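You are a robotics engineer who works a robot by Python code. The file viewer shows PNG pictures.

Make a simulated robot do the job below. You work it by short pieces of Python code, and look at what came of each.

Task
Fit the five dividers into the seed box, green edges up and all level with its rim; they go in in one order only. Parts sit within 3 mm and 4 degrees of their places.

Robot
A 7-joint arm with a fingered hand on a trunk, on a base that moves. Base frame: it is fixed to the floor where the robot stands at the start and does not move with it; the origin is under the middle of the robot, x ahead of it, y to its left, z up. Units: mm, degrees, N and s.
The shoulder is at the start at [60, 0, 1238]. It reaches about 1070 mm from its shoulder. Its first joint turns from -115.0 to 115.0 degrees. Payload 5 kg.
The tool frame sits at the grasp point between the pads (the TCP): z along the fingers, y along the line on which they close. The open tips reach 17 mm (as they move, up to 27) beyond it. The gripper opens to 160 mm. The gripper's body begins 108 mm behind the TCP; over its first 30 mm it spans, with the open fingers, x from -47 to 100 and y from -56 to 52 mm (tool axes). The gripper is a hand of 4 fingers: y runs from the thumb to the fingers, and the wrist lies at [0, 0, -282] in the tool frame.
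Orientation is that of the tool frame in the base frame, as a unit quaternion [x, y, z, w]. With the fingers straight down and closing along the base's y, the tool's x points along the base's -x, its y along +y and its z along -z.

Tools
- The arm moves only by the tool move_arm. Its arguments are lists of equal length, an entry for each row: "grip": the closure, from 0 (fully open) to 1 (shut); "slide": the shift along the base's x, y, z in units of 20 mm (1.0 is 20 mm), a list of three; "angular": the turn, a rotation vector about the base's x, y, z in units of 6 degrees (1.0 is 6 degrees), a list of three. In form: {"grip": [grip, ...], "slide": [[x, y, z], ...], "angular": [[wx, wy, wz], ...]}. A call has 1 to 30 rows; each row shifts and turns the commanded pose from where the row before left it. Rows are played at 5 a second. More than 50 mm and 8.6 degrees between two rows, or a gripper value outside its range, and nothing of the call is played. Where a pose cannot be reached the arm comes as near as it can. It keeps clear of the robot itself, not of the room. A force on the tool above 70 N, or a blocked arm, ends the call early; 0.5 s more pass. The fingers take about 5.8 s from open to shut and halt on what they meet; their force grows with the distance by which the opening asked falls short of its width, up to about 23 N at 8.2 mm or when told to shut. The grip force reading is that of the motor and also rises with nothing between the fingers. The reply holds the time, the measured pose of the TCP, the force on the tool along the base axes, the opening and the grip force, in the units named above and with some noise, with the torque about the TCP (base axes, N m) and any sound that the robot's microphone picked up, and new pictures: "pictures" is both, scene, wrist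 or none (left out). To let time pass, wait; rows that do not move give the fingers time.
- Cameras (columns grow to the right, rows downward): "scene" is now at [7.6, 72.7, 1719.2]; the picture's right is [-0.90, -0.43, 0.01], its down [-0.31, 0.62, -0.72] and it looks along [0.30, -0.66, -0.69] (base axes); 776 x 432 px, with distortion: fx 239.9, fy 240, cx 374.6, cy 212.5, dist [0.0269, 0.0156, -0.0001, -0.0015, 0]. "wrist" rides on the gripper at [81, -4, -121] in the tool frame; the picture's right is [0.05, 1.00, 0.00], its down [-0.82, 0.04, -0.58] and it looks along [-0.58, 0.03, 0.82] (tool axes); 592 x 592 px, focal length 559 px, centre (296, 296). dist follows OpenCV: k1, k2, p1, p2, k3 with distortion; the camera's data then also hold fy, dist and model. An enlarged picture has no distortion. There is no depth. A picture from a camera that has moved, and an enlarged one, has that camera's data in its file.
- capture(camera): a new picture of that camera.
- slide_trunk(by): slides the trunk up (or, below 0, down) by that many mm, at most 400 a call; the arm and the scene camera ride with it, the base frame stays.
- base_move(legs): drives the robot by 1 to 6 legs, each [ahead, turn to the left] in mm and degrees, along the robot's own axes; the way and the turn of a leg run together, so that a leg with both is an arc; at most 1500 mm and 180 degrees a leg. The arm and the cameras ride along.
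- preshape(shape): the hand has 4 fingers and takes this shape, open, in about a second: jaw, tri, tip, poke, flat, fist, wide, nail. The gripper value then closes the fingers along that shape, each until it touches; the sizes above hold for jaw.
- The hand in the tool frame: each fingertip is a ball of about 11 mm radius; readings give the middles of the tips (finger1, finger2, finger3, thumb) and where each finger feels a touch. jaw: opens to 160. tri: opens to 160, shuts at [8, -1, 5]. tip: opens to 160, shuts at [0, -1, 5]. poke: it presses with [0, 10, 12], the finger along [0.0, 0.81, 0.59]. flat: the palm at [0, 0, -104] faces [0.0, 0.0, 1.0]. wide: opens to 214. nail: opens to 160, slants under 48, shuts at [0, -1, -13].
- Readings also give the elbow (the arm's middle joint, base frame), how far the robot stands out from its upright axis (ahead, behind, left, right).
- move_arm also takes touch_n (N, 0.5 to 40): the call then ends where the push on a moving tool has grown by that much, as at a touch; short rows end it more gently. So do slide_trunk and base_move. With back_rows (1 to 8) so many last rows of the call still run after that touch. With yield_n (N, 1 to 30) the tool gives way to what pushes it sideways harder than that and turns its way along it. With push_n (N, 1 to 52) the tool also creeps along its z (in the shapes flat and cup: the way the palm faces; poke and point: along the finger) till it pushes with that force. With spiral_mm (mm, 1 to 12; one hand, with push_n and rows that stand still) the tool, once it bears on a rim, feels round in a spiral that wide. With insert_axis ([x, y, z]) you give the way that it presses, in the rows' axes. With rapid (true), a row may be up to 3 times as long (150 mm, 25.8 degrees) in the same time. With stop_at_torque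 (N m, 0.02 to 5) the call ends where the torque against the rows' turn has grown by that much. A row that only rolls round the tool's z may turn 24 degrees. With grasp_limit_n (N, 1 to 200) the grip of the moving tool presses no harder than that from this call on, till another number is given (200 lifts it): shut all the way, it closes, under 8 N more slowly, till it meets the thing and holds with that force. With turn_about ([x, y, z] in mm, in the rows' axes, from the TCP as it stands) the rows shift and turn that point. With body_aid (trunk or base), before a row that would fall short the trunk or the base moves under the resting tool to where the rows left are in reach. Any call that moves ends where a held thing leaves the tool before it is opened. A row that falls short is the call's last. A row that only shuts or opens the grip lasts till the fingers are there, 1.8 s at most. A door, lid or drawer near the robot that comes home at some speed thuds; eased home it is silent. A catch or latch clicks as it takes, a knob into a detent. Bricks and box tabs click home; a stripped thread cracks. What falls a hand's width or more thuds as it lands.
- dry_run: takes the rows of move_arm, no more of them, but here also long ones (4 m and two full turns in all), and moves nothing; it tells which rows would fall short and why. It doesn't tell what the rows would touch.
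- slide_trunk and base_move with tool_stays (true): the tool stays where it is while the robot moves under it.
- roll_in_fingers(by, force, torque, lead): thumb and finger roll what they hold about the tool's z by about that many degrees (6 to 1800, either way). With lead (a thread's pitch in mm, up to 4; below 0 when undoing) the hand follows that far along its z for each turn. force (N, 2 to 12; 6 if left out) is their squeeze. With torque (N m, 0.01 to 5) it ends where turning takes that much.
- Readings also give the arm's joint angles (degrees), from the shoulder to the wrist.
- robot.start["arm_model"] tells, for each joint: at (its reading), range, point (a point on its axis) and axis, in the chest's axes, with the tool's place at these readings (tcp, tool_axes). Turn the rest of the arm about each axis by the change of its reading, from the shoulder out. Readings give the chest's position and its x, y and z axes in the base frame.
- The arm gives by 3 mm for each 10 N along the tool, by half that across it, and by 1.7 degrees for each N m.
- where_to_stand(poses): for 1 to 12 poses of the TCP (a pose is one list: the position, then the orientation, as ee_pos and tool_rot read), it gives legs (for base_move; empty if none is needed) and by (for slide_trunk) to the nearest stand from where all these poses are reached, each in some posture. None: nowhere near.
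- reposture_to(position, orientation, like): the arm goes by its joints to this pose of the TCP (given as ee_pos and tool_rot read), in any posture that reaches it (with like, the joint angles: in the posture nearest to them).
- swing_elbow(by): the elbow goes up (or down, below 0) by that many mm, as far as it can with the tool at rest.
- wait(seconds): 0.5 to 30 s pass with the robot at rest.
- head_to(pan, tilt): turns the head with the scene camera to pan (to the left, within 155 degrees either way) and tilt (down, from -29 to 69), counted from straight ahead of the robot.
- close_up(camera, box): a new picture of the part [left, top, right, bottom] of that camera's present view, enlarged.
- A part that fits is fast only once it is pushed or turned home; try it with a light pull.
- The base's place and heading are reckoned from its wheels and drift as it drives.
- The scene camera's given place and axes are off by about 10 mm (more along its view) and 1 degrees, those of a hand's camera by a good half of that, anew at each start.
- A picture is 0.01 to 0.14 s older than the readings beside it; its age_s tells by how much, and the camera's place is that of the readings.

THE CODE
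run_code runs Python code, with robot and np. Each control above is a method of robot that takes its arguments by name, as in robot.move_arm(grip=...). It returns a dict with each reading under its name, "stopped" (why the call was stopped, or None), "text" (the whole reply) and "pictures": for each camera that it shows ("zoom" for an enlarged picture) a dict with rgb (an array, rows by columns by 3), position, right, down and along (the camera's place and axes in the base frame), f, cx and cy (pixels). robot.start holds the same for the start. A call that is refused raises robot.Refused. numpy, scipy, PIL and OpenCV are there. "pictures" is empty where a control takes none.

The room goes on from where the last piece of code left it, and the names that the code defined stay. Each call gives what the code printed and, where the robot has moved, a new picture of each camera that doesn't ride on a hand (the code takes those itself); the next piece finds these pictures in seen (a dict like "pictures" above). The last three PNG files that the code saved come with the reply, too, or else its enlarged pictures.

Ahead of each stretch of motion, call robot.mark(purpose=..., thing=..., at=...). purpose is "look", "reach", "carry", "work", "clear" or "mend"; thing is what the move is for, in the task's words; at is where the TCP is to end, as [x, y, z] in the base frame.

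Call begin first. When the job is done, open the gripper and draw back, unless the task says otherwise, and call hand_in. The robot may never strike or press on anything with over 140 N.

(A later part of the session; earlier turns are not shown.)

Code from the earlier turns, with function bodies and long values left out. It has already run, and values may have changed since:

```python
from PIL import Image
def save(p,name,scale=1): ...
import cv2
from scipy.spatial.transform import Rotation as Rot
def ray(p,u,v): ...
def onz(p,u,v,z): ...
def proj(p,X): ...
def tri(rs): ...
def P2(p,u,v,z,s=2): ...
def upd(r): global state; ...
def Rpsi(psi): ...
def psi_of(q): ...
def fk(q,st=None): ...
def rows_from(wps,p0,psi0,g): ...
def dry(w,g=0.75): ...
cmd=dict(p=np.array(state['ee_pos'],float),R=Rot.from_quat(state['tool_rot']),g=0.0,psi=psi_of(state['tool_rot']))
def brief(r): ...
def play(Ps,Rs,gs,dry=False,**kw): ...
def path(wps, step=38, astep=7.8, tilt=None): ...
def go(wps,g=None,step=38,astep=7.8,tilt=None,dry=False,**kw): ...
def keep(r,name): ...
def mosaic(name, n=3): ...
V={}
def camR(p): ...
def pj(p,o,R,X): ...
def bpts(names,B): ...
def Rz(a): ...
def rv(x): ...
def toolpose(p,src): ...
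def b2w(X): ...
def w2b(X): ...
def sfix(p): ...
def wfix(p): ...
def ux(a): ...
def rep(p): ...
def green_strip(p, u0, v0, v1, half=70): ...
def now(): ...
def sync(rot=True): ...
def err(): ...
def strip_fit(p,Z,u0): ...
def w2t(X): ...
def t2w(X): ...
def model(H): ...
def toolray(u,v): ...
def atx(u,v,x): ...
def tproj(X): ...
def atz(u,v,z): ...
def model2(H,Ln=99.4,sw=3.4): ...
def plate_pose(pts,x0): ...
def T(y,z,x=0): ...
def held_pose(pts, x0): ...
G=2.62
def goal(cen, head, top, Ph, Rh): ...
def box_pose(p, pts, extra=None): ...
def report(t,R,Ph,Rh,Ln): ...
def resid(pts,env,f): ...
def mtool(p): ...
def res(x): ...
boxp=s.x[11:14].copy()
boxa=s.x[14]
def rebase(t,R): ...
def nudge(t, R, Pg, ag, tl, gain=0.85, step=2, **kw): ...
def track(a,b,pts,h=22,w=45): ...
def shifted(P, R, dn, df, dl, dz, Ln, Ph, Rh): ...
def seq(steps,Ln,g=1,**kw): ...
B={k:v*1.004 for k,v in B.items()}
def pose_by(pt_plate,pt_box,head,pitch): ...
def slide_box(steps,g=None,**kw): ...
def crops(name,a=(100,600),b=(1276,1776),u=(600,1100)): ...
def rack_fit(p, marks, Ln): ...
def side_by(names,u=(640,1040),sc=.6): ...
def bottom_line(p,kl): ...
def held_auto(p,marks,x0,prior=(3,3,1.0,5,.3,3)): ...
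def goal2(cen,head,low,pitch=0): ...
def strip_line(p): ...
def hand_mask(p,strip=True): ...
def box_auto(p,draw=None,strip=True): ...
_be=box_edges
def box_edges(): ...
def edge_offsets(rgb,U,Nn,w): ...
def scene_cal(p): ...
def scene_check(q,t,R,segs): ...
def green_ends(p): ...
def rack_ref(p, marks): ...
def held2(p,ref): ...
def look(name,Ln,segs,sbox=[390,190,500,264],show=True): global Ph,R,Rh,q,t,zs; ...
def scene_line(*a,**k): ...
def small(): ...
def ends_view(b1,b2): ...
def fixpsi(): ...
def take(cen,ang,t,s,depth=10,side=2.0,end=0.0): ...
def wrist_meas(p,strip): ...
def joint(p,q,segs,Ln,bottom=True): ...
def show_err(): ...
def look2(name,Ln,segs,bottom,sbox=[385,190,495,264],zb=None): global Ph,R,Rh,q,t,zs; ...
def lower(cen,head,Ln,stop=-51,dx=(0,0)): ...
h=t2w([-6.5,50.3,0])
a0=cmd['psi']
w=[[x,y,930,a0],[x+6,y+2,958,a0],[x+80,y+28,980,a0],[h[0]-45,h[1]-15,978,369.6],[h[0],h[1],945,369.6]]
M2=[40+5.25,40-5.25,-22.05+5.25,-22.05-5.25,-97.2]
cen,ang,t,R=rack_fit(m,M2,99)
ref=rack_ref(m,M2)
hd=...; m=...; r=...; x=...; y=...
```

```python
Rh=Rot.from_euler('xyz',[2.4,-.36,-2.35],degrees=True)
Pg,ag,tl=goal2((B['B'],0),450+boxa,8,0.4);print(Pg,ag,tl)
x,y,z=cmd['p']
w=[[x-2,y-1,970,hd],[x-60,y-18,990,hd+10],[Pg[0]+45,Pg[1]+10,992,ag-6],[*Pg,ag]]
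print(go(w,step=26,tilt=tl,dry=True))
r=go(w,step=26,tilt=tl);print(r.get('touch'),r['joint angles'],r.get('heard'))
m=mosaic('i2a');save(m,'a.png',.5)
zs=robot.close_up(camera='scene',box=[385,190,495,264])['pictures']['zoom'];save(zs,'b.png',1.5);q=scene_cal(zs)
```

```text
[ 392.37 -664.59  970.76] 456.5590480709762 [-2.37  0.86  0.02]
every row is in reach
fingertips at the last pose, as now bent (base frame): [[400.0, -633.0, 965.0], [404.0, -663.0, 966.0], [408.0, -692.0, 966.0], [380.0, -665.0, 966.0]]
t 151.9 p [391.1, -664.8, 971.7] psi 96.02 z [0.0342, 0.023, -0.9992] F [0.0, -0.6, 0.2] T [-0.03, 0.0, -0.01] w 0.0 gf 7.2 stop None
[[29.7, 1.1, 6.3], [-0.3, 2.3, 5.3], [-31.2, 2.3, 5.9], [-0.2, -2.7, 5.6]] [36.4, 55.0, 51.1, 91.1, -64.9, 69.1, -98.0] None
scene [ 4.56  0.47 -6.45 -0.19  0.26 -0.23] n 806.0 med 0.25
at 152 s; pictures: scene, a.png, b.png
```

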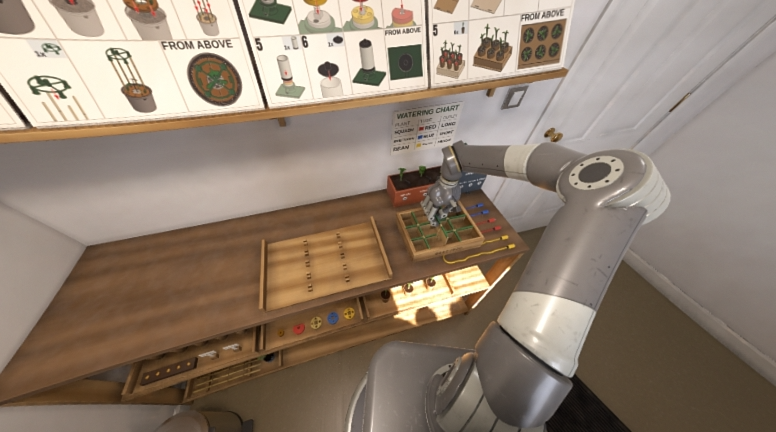

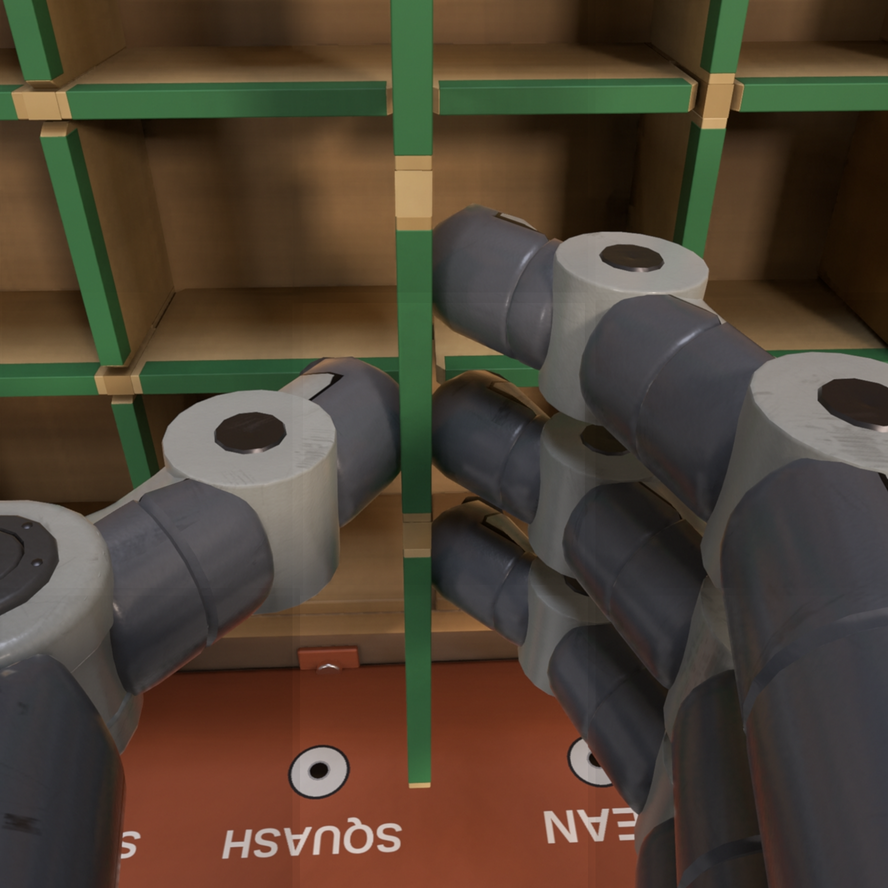

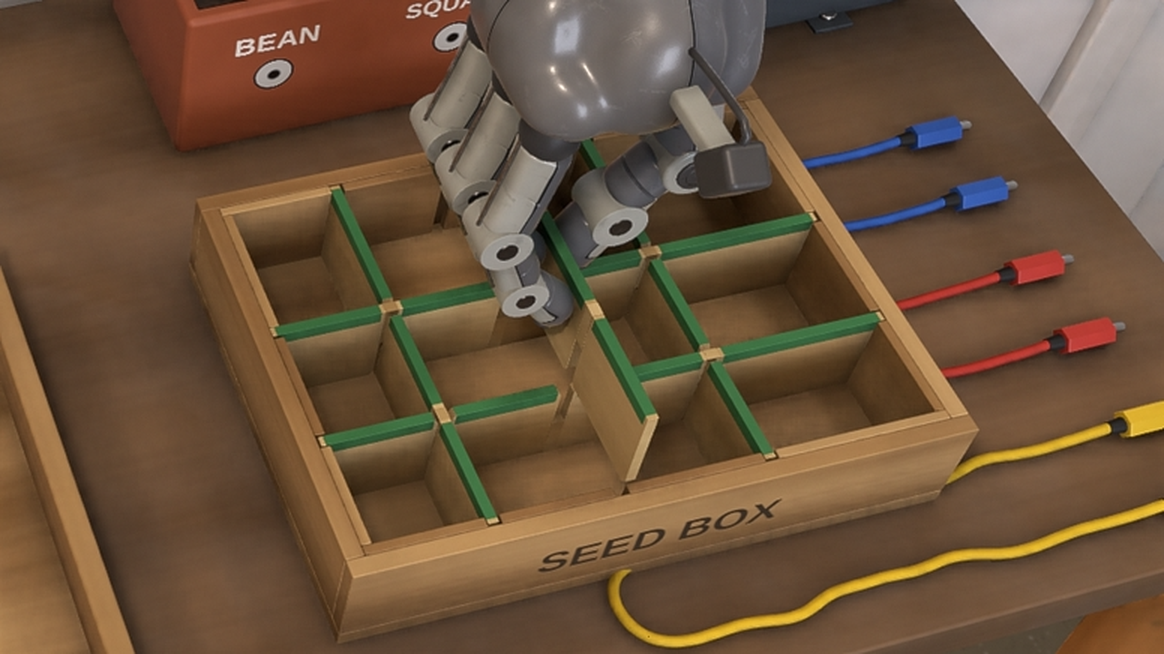

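```python
def scene_pos(q,a,b,dirn):
    # shift along dirn (box axes, on the rim plane) that puts the line a-b on the seen edge
    X=np.linspace(a,b,30);U=proj(q,b2w(X));Tn=U[-1]-U[0];Nn=np.array([-Tn[1],Tn[0]])/np.linalg.norm(Tn)
    k=(proj(q,b2w(X[15]+dirn))[0]-U[15])@Nn;ss,Gr=edge_offsets(q['rgb'],U,np.tile(Nn,(30,1)),2.2);return ss[np.median(Gr,0).argmax()]/k
inst={}
for k,segs in (('F',[(130,90),(72,35),(-62,-130)]),('K',[(130,90),(72,40),(-62,-130)])):
    o=[scene_pos(q,[a,B[k]-G,0],[b,B[k]-G,0],np.array([0,1.,0])) for a,b in segs];inst[k]=np.polyfit([np.mean(s_) for s_ in segs],o,1);print(k,np.round(o,2))
for k,segs in (('A',[(92,50),(32,-14),(-32,-90)]),('C',[(92,50),(32,-14)])):
    o=[scene_pos(q,[B[k]-G,a,0],[B[k]-G,b,0],np.array([1.,0,0])) for a,b in segs];inst[k]=np.polyfit([np.mean(s_) for s_ in segs],o,1);print(k,np.round(o,2))
_be2=box_edges
def wrist_edges():
    X,Dv,N=_be();ok=X[:,2]>-20;X,Dv,N=list(X[ok]),list(Dv[ok]),list(N[ok])
    for k in 'FK':
        for x in np.arange(-130,131,2.5):
            if min(abs(x-B[j]) for j in 'ABC')>7:
                for e in (-G,G): X.append([x,B[k]+e+np.polyval(inst[k],x),0]);Dv.append([1,inst[k][0],0]);N.append([0,0,1])
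    for k in 'AC':
        for y in np.arange(-92,93,2.5):
            if min(abs(y-B[j]) for j in 'FK')>7:
                for e in (-G,G): X.append([B[k]+e+np.polyval(inst[k],y),y,0]);Dv.append([inst[k][0],1,0]);N.append([0,0,1])
    Dv=np.array(Dv,float);return np.array(X,float),Dv/np.linalg.norm(Dv,axis=1)[:,None],np.array(N,float)
_wm=wrist_meas
def wrist_meas(p,strip):
    global box_edges
    box_edges=wrist_edges
    try: return _wm(p,strip)
    finally: box_edges=_be2
S2=[('bot',[92,2.5,50],[50,2.5,50]),('band',[92,G,6.2],[50,G,6.2]),('top',[92,-G,0],[50,-G,0]),('top mid',[32,-G,0],[-5,-G,0]),('band mid',[32,G,6.2],[0,G,6.2]),('end r',[98.6,-2.5,5],[98.6,-2.5,42])]
t,R,Ph,Rh=joint(V['i2a'],q,S2,99,False);report(t,R,Ph,Rh,99);show_err();print(B['B'])
I=V['i2a']['rgb'].copy()
for X in ([B['B']+B['g'],-B['W'],0],[B['B']-B['g'],-B['W'],0],[B['B']+B['g'],-B['W']+B['d'],0],[B['B']+10,-B['W']-B['t'],0]):
    u=tproj(R.inv().apply(b2w(X)-t))[0];cv2.circle(I,(int(round(u[0])),int(round(u[1]))),1,(0,255,255),-1)
Image.fromarray(I[1150:1300,730:950]).resize((660,450),Image.BICUBIC).save('a.png')
```

```text
F [0.08 0.16 0.08]
K [-0.93 -0.42 -0.7 ]
A [0.14 0.3  0.23]
C [0.23 0.47]
wrist only [[20.58, 100.02, 9.47], [18.21, -97.96, 7.91]]
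tool [ 0.81  1.44 -0.06  0.13  0.03  0.03] held [ 6.51 -0.39 -5.61  3.06 -0.49 -2.23] {'bot': 0.2, 'band': 0.7, 'top': 0.0, 'top mid': -0.2, 'band mid': 0.3, 'end r': 1.1}
[99, 0, 50] [19.61 99.98  9.37]
[-99, 0, 50] [ 17.23 -98.     7.93]
[99, 0, 0] [20.41 99.61 59.36]
[-99, 0, 0] [ 18.03 -98.37  57.92]
err [-1.    0.96  0.75] [ 0.14  0.26 -0.56]
19.998804111017016
at 152 s; pictures: a.png
```

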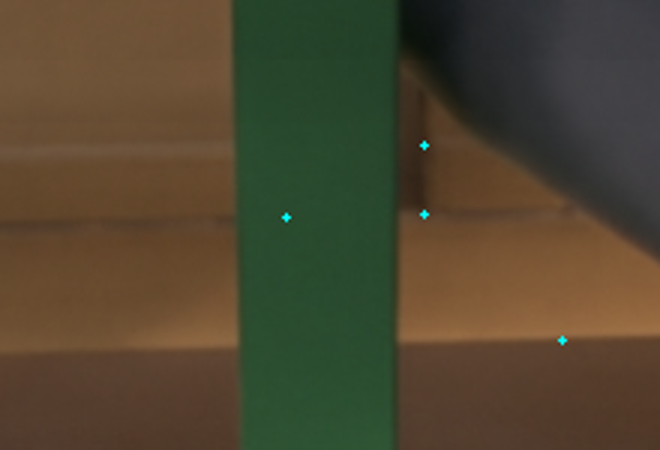

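```python
Pg,ag,tl=goal2((B['B'],0),450+boxa,2.8,0.5);print(Pg,ag,tl)
r=nudge(t,R,Pg,ag,tl,gain=.55,step=2)
look2('i2b',99,S2,False,zb=[410,215,470,255])
```

```text
[ 392.34 -664.69  965.66] 456.69052841404493 [-3.02  1.11  0.03]
t 152.9 p [392.2, -664.3, 965.4] psi 96.50 z [0.0513, 0.0185, -0.9985] F [-0.1, 0.5, -0.6] T [-0.03, -0.03, 0.0] w 0.0 gf 7.1 stop None
scene [ 4.26  0.19 -5.97 -0.17  0.24 -0.23] n 796.0 med 0.26
wrist only [[21.55, 99.13, 3.47], [20.73, -98.87, 3.12]]
tool [ 0.71  0.82 -0.15  0.    0.01  0.04] held [ 6.52 -0.39 -5.63  3.   -0.47 -2.23] {'bot': 0.2, 'band': 0.4, 'top': -0.3, 'top mid': -0.0, 'band mid': 0.4, 'end r': 1.1}
[99, 0, 50] [20.58 99.13  3.42]
[-99, 0, 50] [ 19.78 -98.87   3.14]
[99, 0, 0] [20.53 99.05 53.42]
[-99, 0, 0] [ 19.73 -98.95  53.14]
err [0.11 0.44 0.51] [-0.43  0.   -0.23]
at 153 s; pictures: scene, a.png
```

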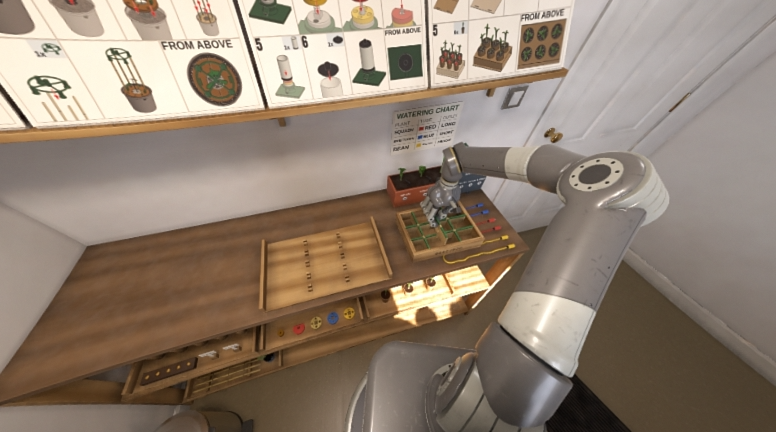

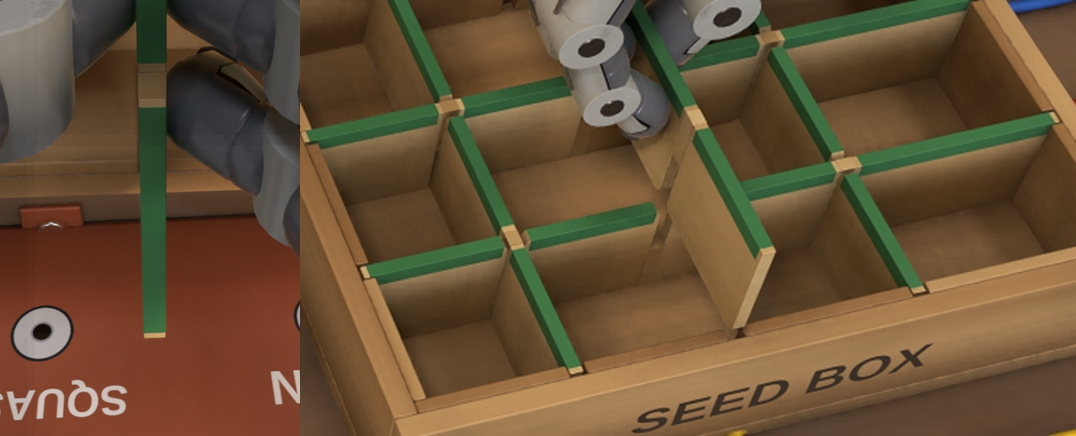

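```python
r=slide_box([(-.3,-.1,-1),(-.4,-.2,-2.4),(-.45,-.2,-3.8),(-.5,-.2,-5.4)],touch_n=2)
look2('i2c',99,S2,False,zb=[410,215,470,255])
```

```text
t 154.0 p [393.4, -665.9, 960.8] psi 96.43 z [0.0514, 0.0185, -0.9985] F [0.2, -0.1, -0.9] T [0.02, 0.0, 0.03] w 0.0 gf 7.5 stop None
scene [ 4.79  0.53 -6.64 -0.2   0.27 -0.24] n 763.0 med 0.27
wrist only [[21.25, 98.46, -2.23], [20.07, -99.53, -1.04]]
tool [-0.73  1.31 -0.26 -0.    0.07  0.02] held [ 6.64 -0.36 -5.47  3.   -1.01 -2.11] {'bot': 0.1, 'band': 0.7, 'top': 0.2, 'top mid': 0.0, 'band mid': 0.5, 'end r': 0.9}
[99, 0, 50] [20.37 98.38 -2.45]
[-99, 0, 50] [ 19.15 -99.61  -1.05]
[99, 0, 0] [20.3  98.74 47.55]
[-99, 0, 0] [ 19.08 -99.25  48.95]
err [0.13 0.22 1.03] [-0.39 -0.03 -0.2 ]
at 154 s; pictures: scene, a.png
```

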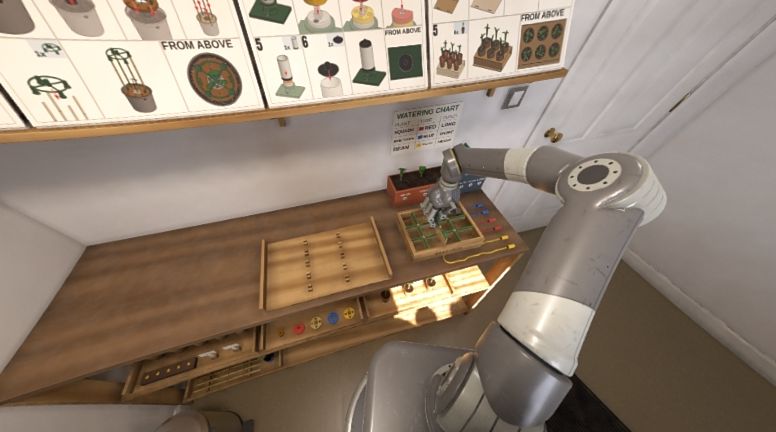

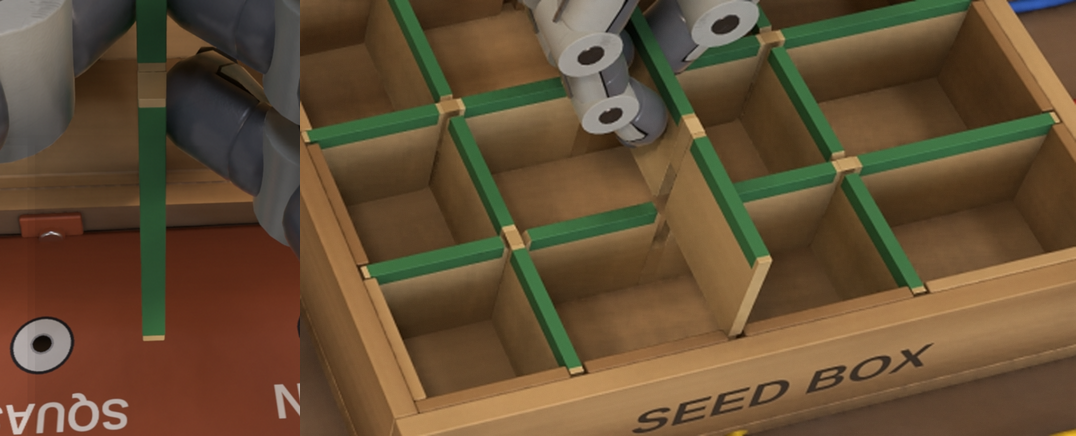

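```python
r=slide_box([(.6,.4,.2),(1.0,.6,0),(1.1,.6,-1.2),(1.1,.6,-2.8)],touch_n=2)
look2('i2d',99,S2,False,zb=[410,215,470,255])
```

```text
t 155.1 p [393.5, -663.2, 957.9] psi 96.50 z [0.05, 0.017, -0.9986] F [-0.6, -0.6, 0.2] T [0.0, 0.01, 0.04] w 0.0 gf 6.8 stop None
scene [ 4.78  0.55 -6.76 -0.2   0.27 -0.24] n 766.0 med 0.26
wrist only [[20.24, 99.63, -4.74], [19.3, -98.36, -3.1]]
tool [ 0.37  0.56  1.08  0.03  0.04 -0.12] held [ 6.57 -0.01 -5.51  4.9  -1.   -2.24] {'bot': 0.3, 'band': 0.2, 'top': -0.2, 'top mid': 0.4, 'band mid': 0.6, 'end r': 0.9}
[99, 0, 50] [20.3  99.61 -4.82]
[-99, 0, 50] [ 19.35 -98.38  -3.11]
[99, 0, 0] [ 21.91 100.03  45.15]
[-99, 0, 0] [ 20.96 -97.96  46.86]
err [0.42 0.99 1.54] [-0.48  0.   -0.25]
at 155 s; pictures: scene, a.png
```

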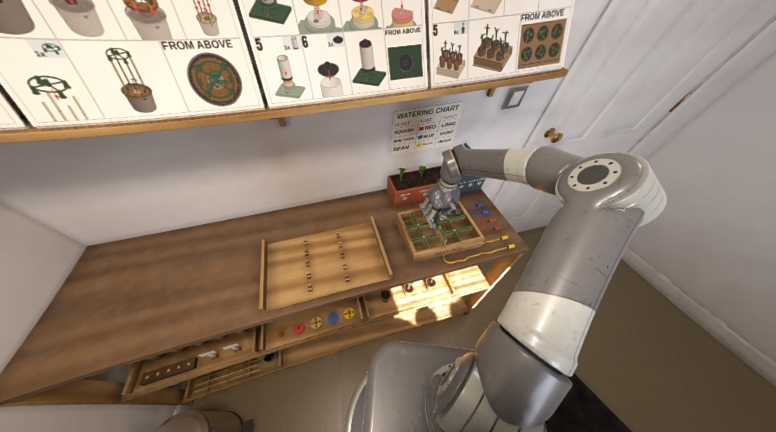

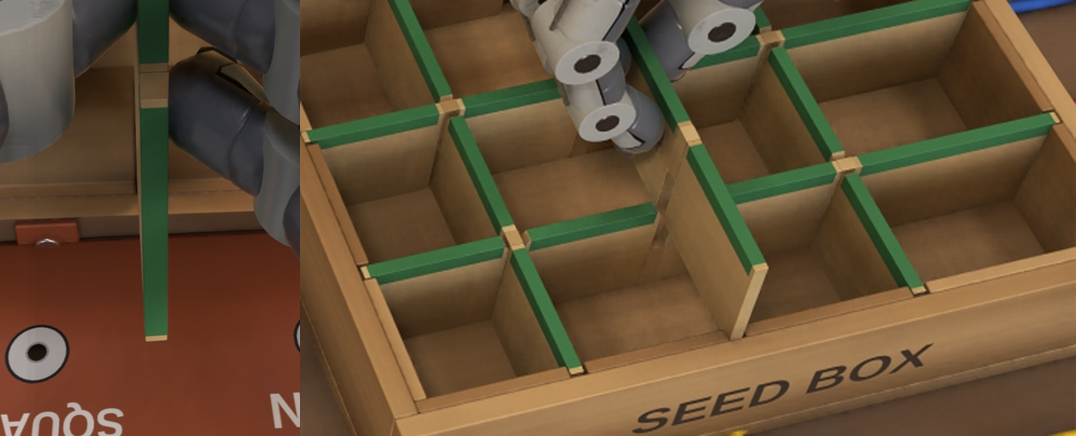

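```python
print(cmd)
print(Ph, Rh.as_euler('xyz',degrees=True))
print(B, boxp, boxa)
```

```text
{'p': array([ 392.87, -664.2 ,  957.46]), 'R': Rotation.from_matrix(array([[-0.12,  0.99,  0.05],
                            [ 0.99,  0.12,  0.03],
                            [ 0.02,  0.05, -1.  ]])), 'g': 1, 'psi': np.float64(456.69052841404493)}
[ 6.57 -0.01 -5.51] [ 4.9  -1.   -2.24]
{'L': np.float64(140.16951627905874), 'W': np.float64(99.9512823229051), 't': np.float64(8.87931703853654), 'd': np.float64(4.642621834070974), 'g': np.float64(3.33830538460128), 'H': np.float64(48.89834948066901), 'A': np.float64(80.28387306069652), 'B': np.float64(19.998804111017016), 'C': np.float64(-52.0951417996575), 'F': np.float64(39.988972838667394), 'K': np.float64(-22.065921381863053)} [ 371.09 -661.07  918.57] 8.89217192729815
at 155 s; pictures: none, as the robot has not moved
```

```python
Rh=Rot.from_euler('xyz',[4.0,-1.0,-2.2],degrees=True)
pe=pose_by([0,0,50],[B['B'],0,-51],450+boxa,0)
print(pe[0],w2b(pe[0]))
robot.mark(purpose='carry',thing='fifth divider (short, both slots down)',at=[float(v) for v in pe[0]])
r=lower((B['B'],0),450+boxa,99)
print(r['text'])
z=robot.close_up(camera='scene',box=[385,190,495,264])
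```

```text
[ 391.99 -664.34  911.95] [20.15 -6.46 -6.63]
[-1.07 -0.51 -0.89]
t 158.3 p [394.5, -665.8, 912.6] psi 96.61 z [0.0692, 0.0266, -0.9972] F [-3.0, 0.4, 1.9] T [0.0, 0.0, 0.04] w 0.0 gf 7.0 stop stopped in row 13: the force on the tool changed by as much as was asked; the commanded pose now lies on the row's line, as far along as the tool got
[[29.6, 0.0, 7.0], [0.6, 2.4, 6.4], [-30.9, 4.0, 5.7], [0.4, -3.0, 5.4]] [22.4  -8.3  -5.97]
time_s: 158.3
ee_pos: [394.5, -665.8, 912.6]
tool_rot: [0.665, 0.746, 0.033, 0.017]
wrist_force: [-3.0, 0.4, 1.9]
torque: [0.0, 0.0, 0.04]
grip_width: 0.0
gripper_force: 7.0
shape: jaw
fingertips: [[30.2, 8.8, 7.8], [0.1, 11.6, 5.9], [-30.2, 11.7, 5.6], [0.3, -12.9, 5.5]]
touch: [[29.6, 0.0, 7.0], [0.6, 2.4, 6.4], [-30.9, 4.0, 5.7], [0.4, -3.0, 5.4]]
joint angles: [35.6, 61.4, 49.2, 89.7, -66.5, 64.8, -96.9]
elbow: [289.3, -346.4, 1400.9]
joints allow a turn about the tool's z of: [360.0, -70.0]
trunk travel left (down, up): [-845.0, 145.0]
robot x, y, heading: [536.3, -25.5, -101.3]
stands out: [726.0, 302.0, 345.0, 345.0]
chest position: [536.4, -25.4, 1236.1]
chest axes: [[-0.196, -0.9806, -0.0001], [0.9806, -0.196, 0.0002], [-0.0002, 0.0, 1.0]]
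head pan, tilt: [5.1, 50.0]
stopped in row 13: the force on the tool changed by as much as was asked; the commanded pose now lies on the row's line, as far along as the tool got
at 158 s; pictures: scene, 893_zoom.png
```

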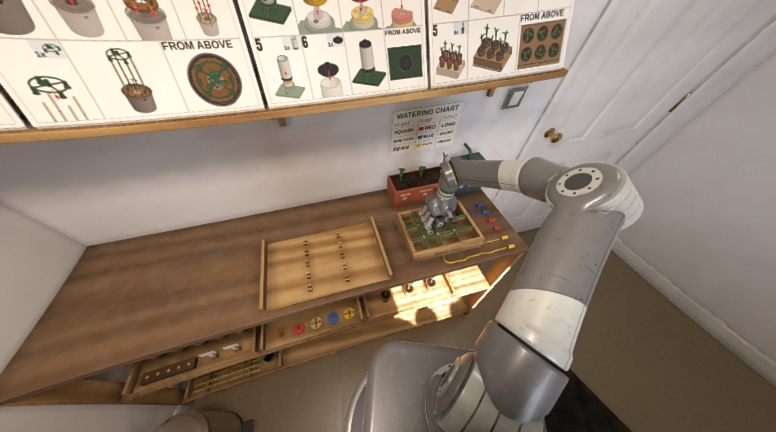

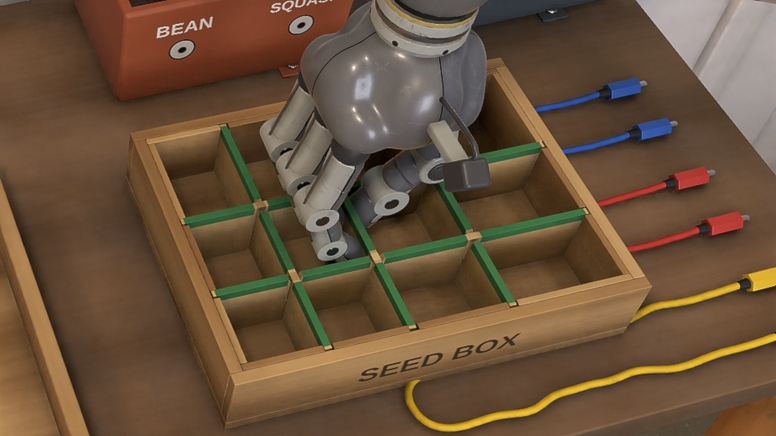

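```python
z=robot.close_up(camera='scene',box=[412,212,472,252]);save(z['pictures']['zoom'],'f5_a.png',1)
w=robot.capture(camera='wrist');save(w['pictures']['wrist'],'f5_w.png',1)
```

```text
at 158 s; pictures: f5_a.png, f5_w.png
```

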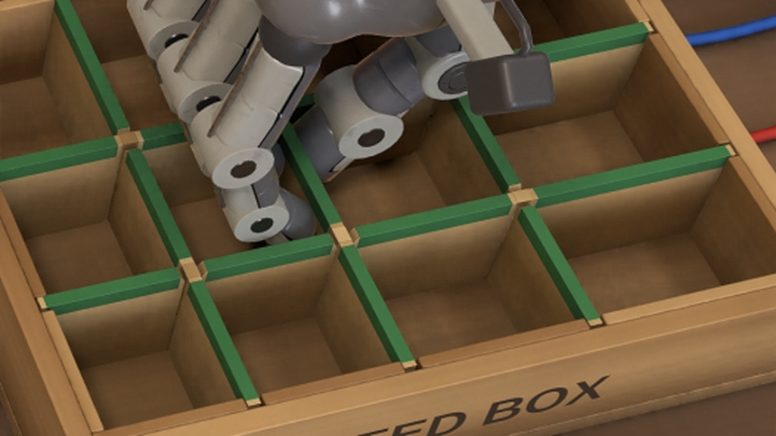

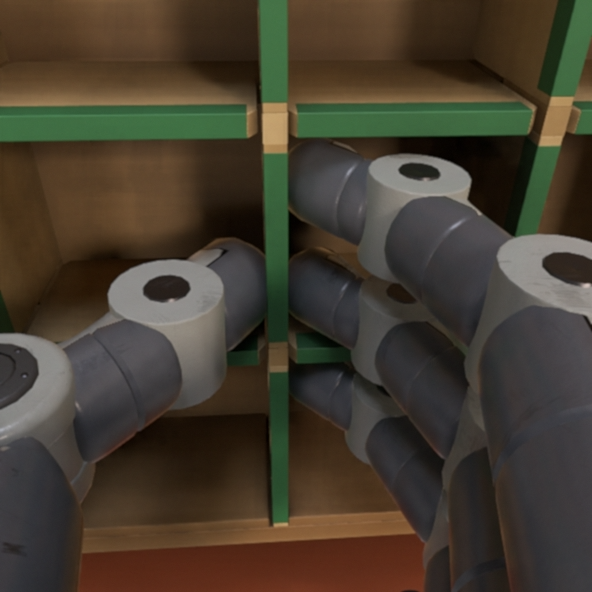

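```python
p0=cmd['p'].copy()
robot.mark(purpose='clear',thing='fifth divider (short, both slots down)',at=[float(p0[0]-1),float(p0[1]+2),float(p0[2]+58)])
r=play([p0+Rz(boxa).apply([-1.5,0,0])],[cmd['R']],[0.905]);fixpsi()
print(r.get('touch'),r['fingertips'])
r=slide_box([(0,0.5,5),(0,1,14),(0,1.5,28),(0,2,44),(0,2,58)],g=0.905,pictures='wrist');fixpsi()
print(r.get('touch'))
save(r['pictures']['wrist'],'f5_w2.png',1)
z=robot.close_up(camera='scene',box=[385,190,495,264]);save(z['pictures']['zoom'],'f5_b.png',1)
```

```text
t 158.9 p [392.9, -664.8, 912.9] psi 96.61 z [0.0692, 0.0266, -0.9972] F [0.5, -0.7, -1.0] T [0.02, -0.02, -0.02] w 1.6 gf 0.1 stop None
None [[30.6, 11.4, 7.3], [0.0, 13.1, 7.0], [-29.3, 14.2, 6.4], [-0.5, -14.8, 5.1]]
t 160.6 p [389.8, -664.9, 970.2] psi 97.03 z [0.0703, 0.0312, -0.997] F [-0.5, 0.5, -0.2] T [0.01, 0.01, 0.0] w 15.6 gf 0.0 stop None
None
at 161 s; pictures: scene, f5_w2.png, f5_b.png
```

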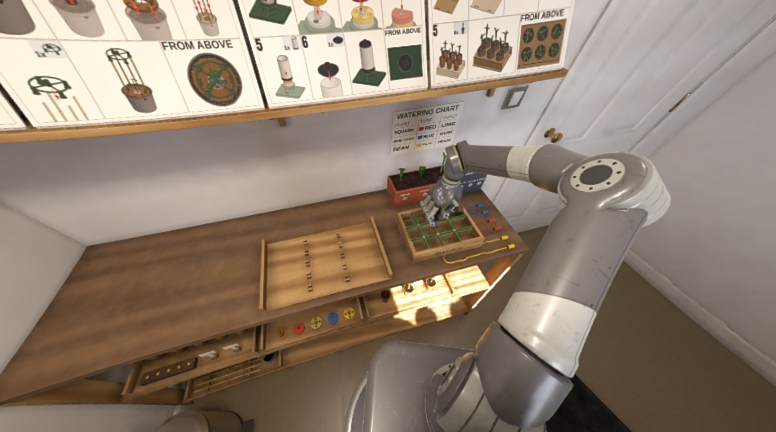

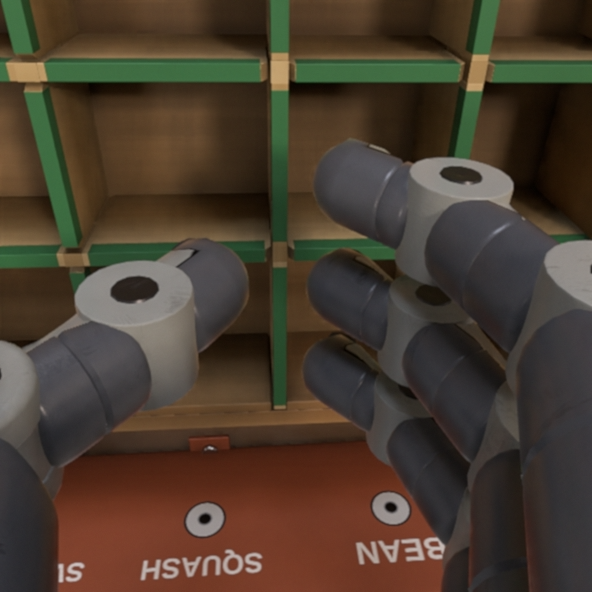

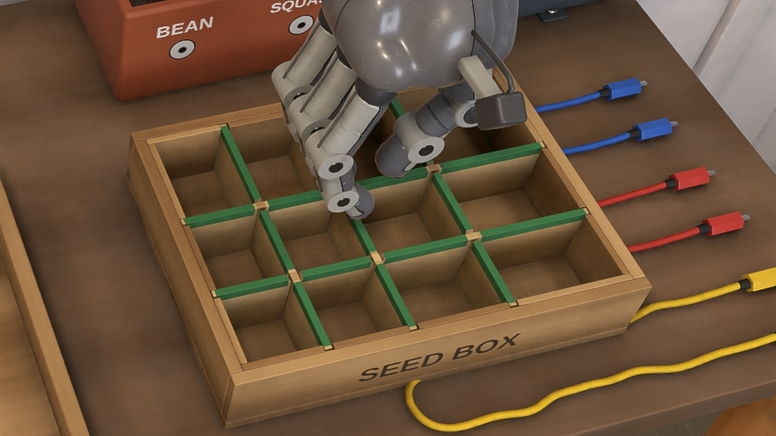

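```python
z=robot.close_up(camera='wrist',box=[220,350,340,470]);save(z['pictures']['zoom'],'c1.png',1)
z=robot.close_up(camera='wrist',box=[220,195,340,315]);save(z['pictures']['zoom'],'c2.png',1)
z=robot.close_up(camera='scene',box=[412,220,472,255]);save(z['pictures']['zoom'],'c3.png',1)
```

```text
at 161 s; pictures: c1.png, c2.png, c3.png
```

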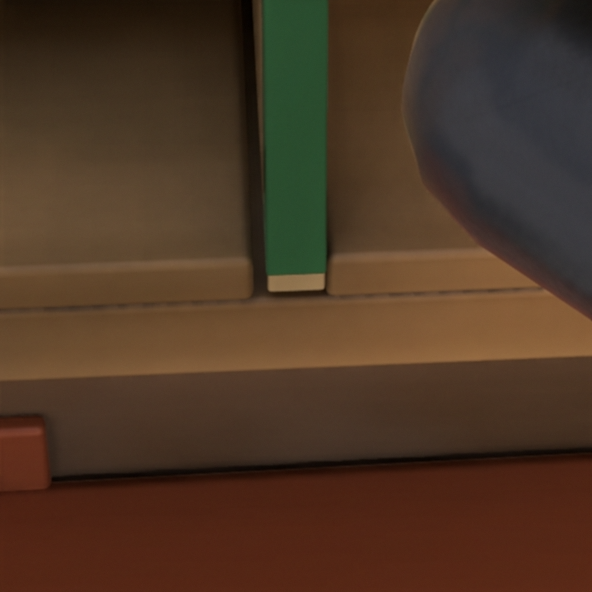

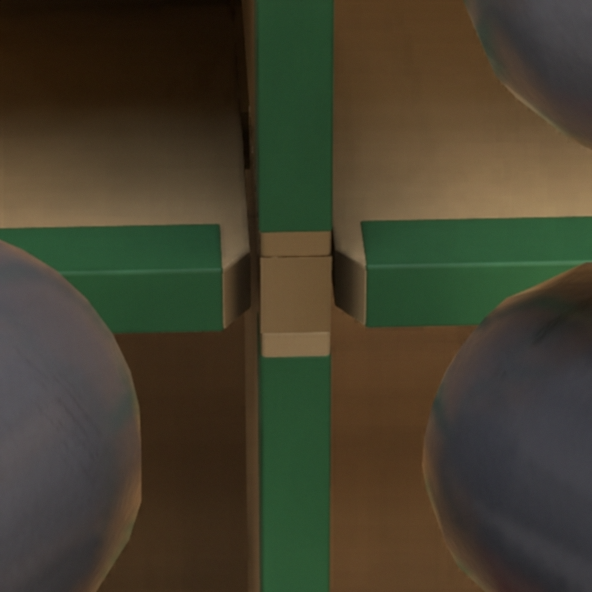

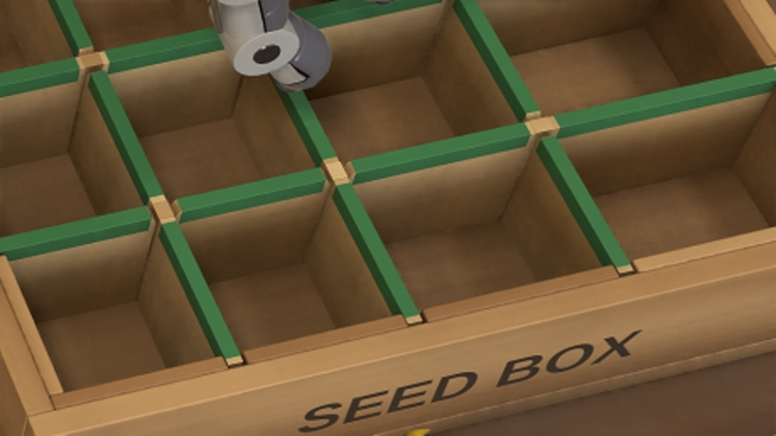

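```python
print(go([[375,-600,1005,457],[340,-480,1060,457]],g=0.0,step=22,dry=True))
```

```text
every row is in reach
fingertips at the last pose, as now bent (base frame): [[353.0, -447.0, 1054.0], [356.0, -476.0, 1053.0], [360.0, -506.0, 1054.0], [319.0, -481.0, 1056.0]]
at 161 s; pictures: scene
```

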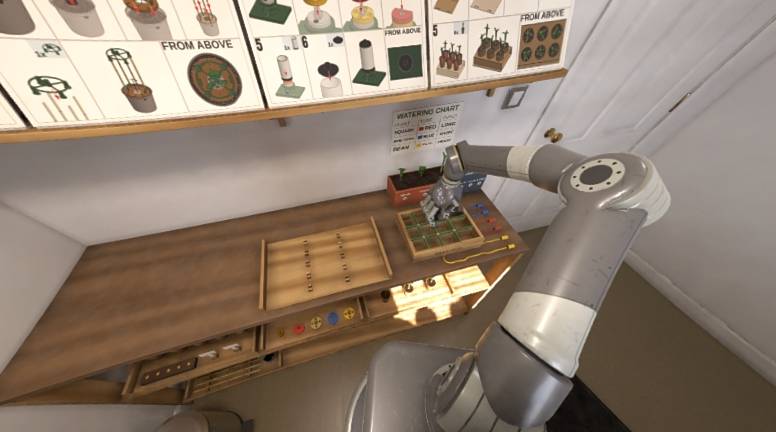

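```python
W=[[362,-605,1003,457],[280,-470,1060,457]]
d=go(W,g=0.0,step=20,dry=True);print(d)
if d.startswith('every row'):
    robot.mark(purpose='clear',thing='seed box',at=[280,-470,1060])
    r=go(W,g=0.0,step=20)
    z=robot.close_up(camera='scene',box=[385,190,495,264]);save(z['pictures']['zoom'],'end1.png',1)
    z=robot.close_up(camera='scene',box=[393,198,453,236]);save(z['pictures']['zoom'],'end2.png',1)
    z=robot.close_up(camera='scene',box=[428,195,492,243]);save(z['pictures']['zoom'],'end3.png',1)
```

```text
every row is in reach
fingertips at the last pose, as now bent (base frame): [[292.0, -437.0, 1053.0], [296.0, -466.0, 1053.0], [300.0, -496.0, 1054.0], [258.0, -471.0, 1056.0]]
t 163.7 p [279.4, -470.9, 1060.9] psi 97.22 z [0.0011, 0.0043, -1.0] F [-0.5, 0.3, -0.3] T [0.02, -0.01, -0.03] w 159.8 gf 0.1 stop None
at 164 s; pictures: scene, end1.png, end2.png, end3.png
```

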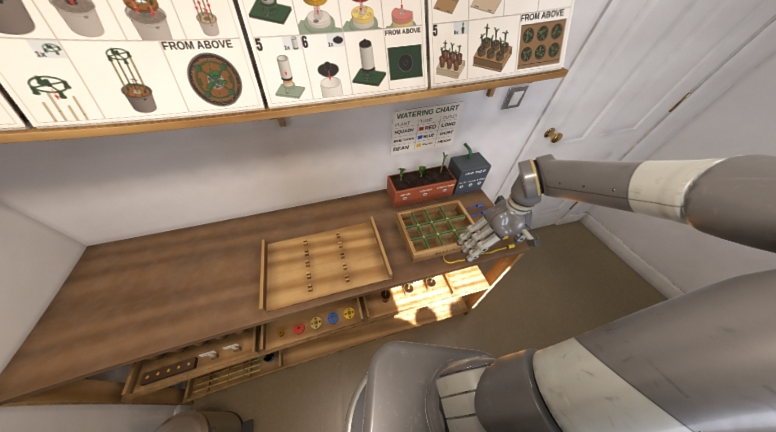

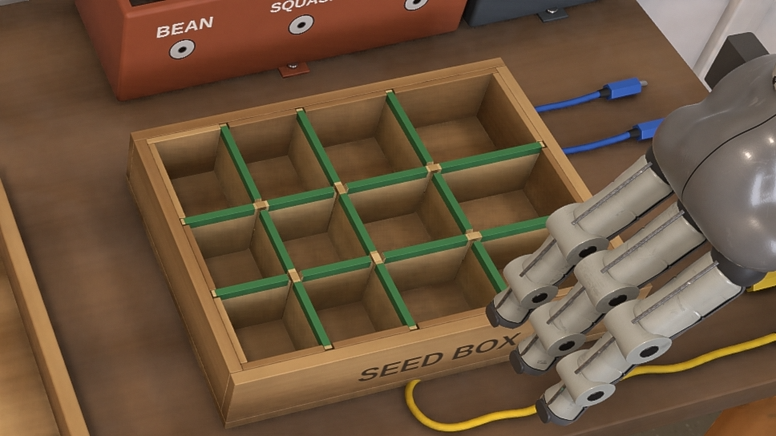

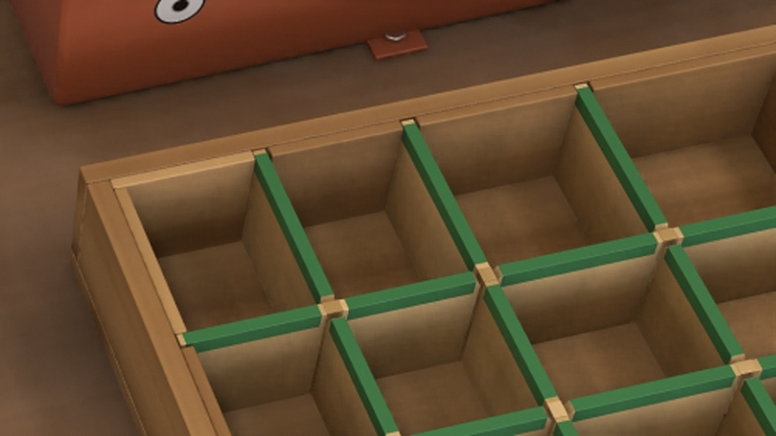

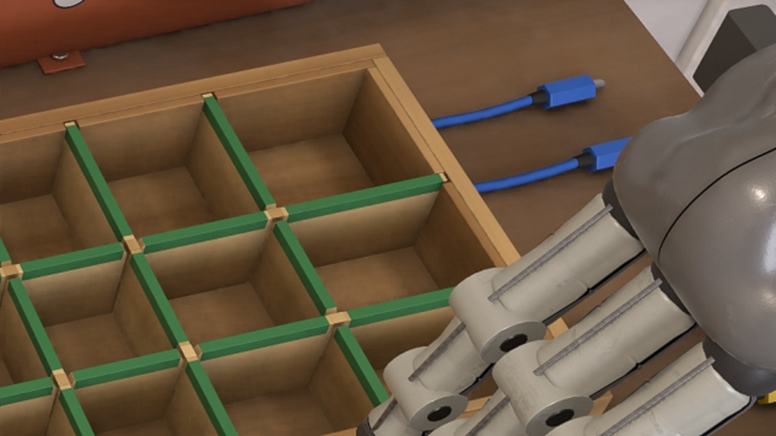

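Request:
hand_in()

```text
Handed in.
```

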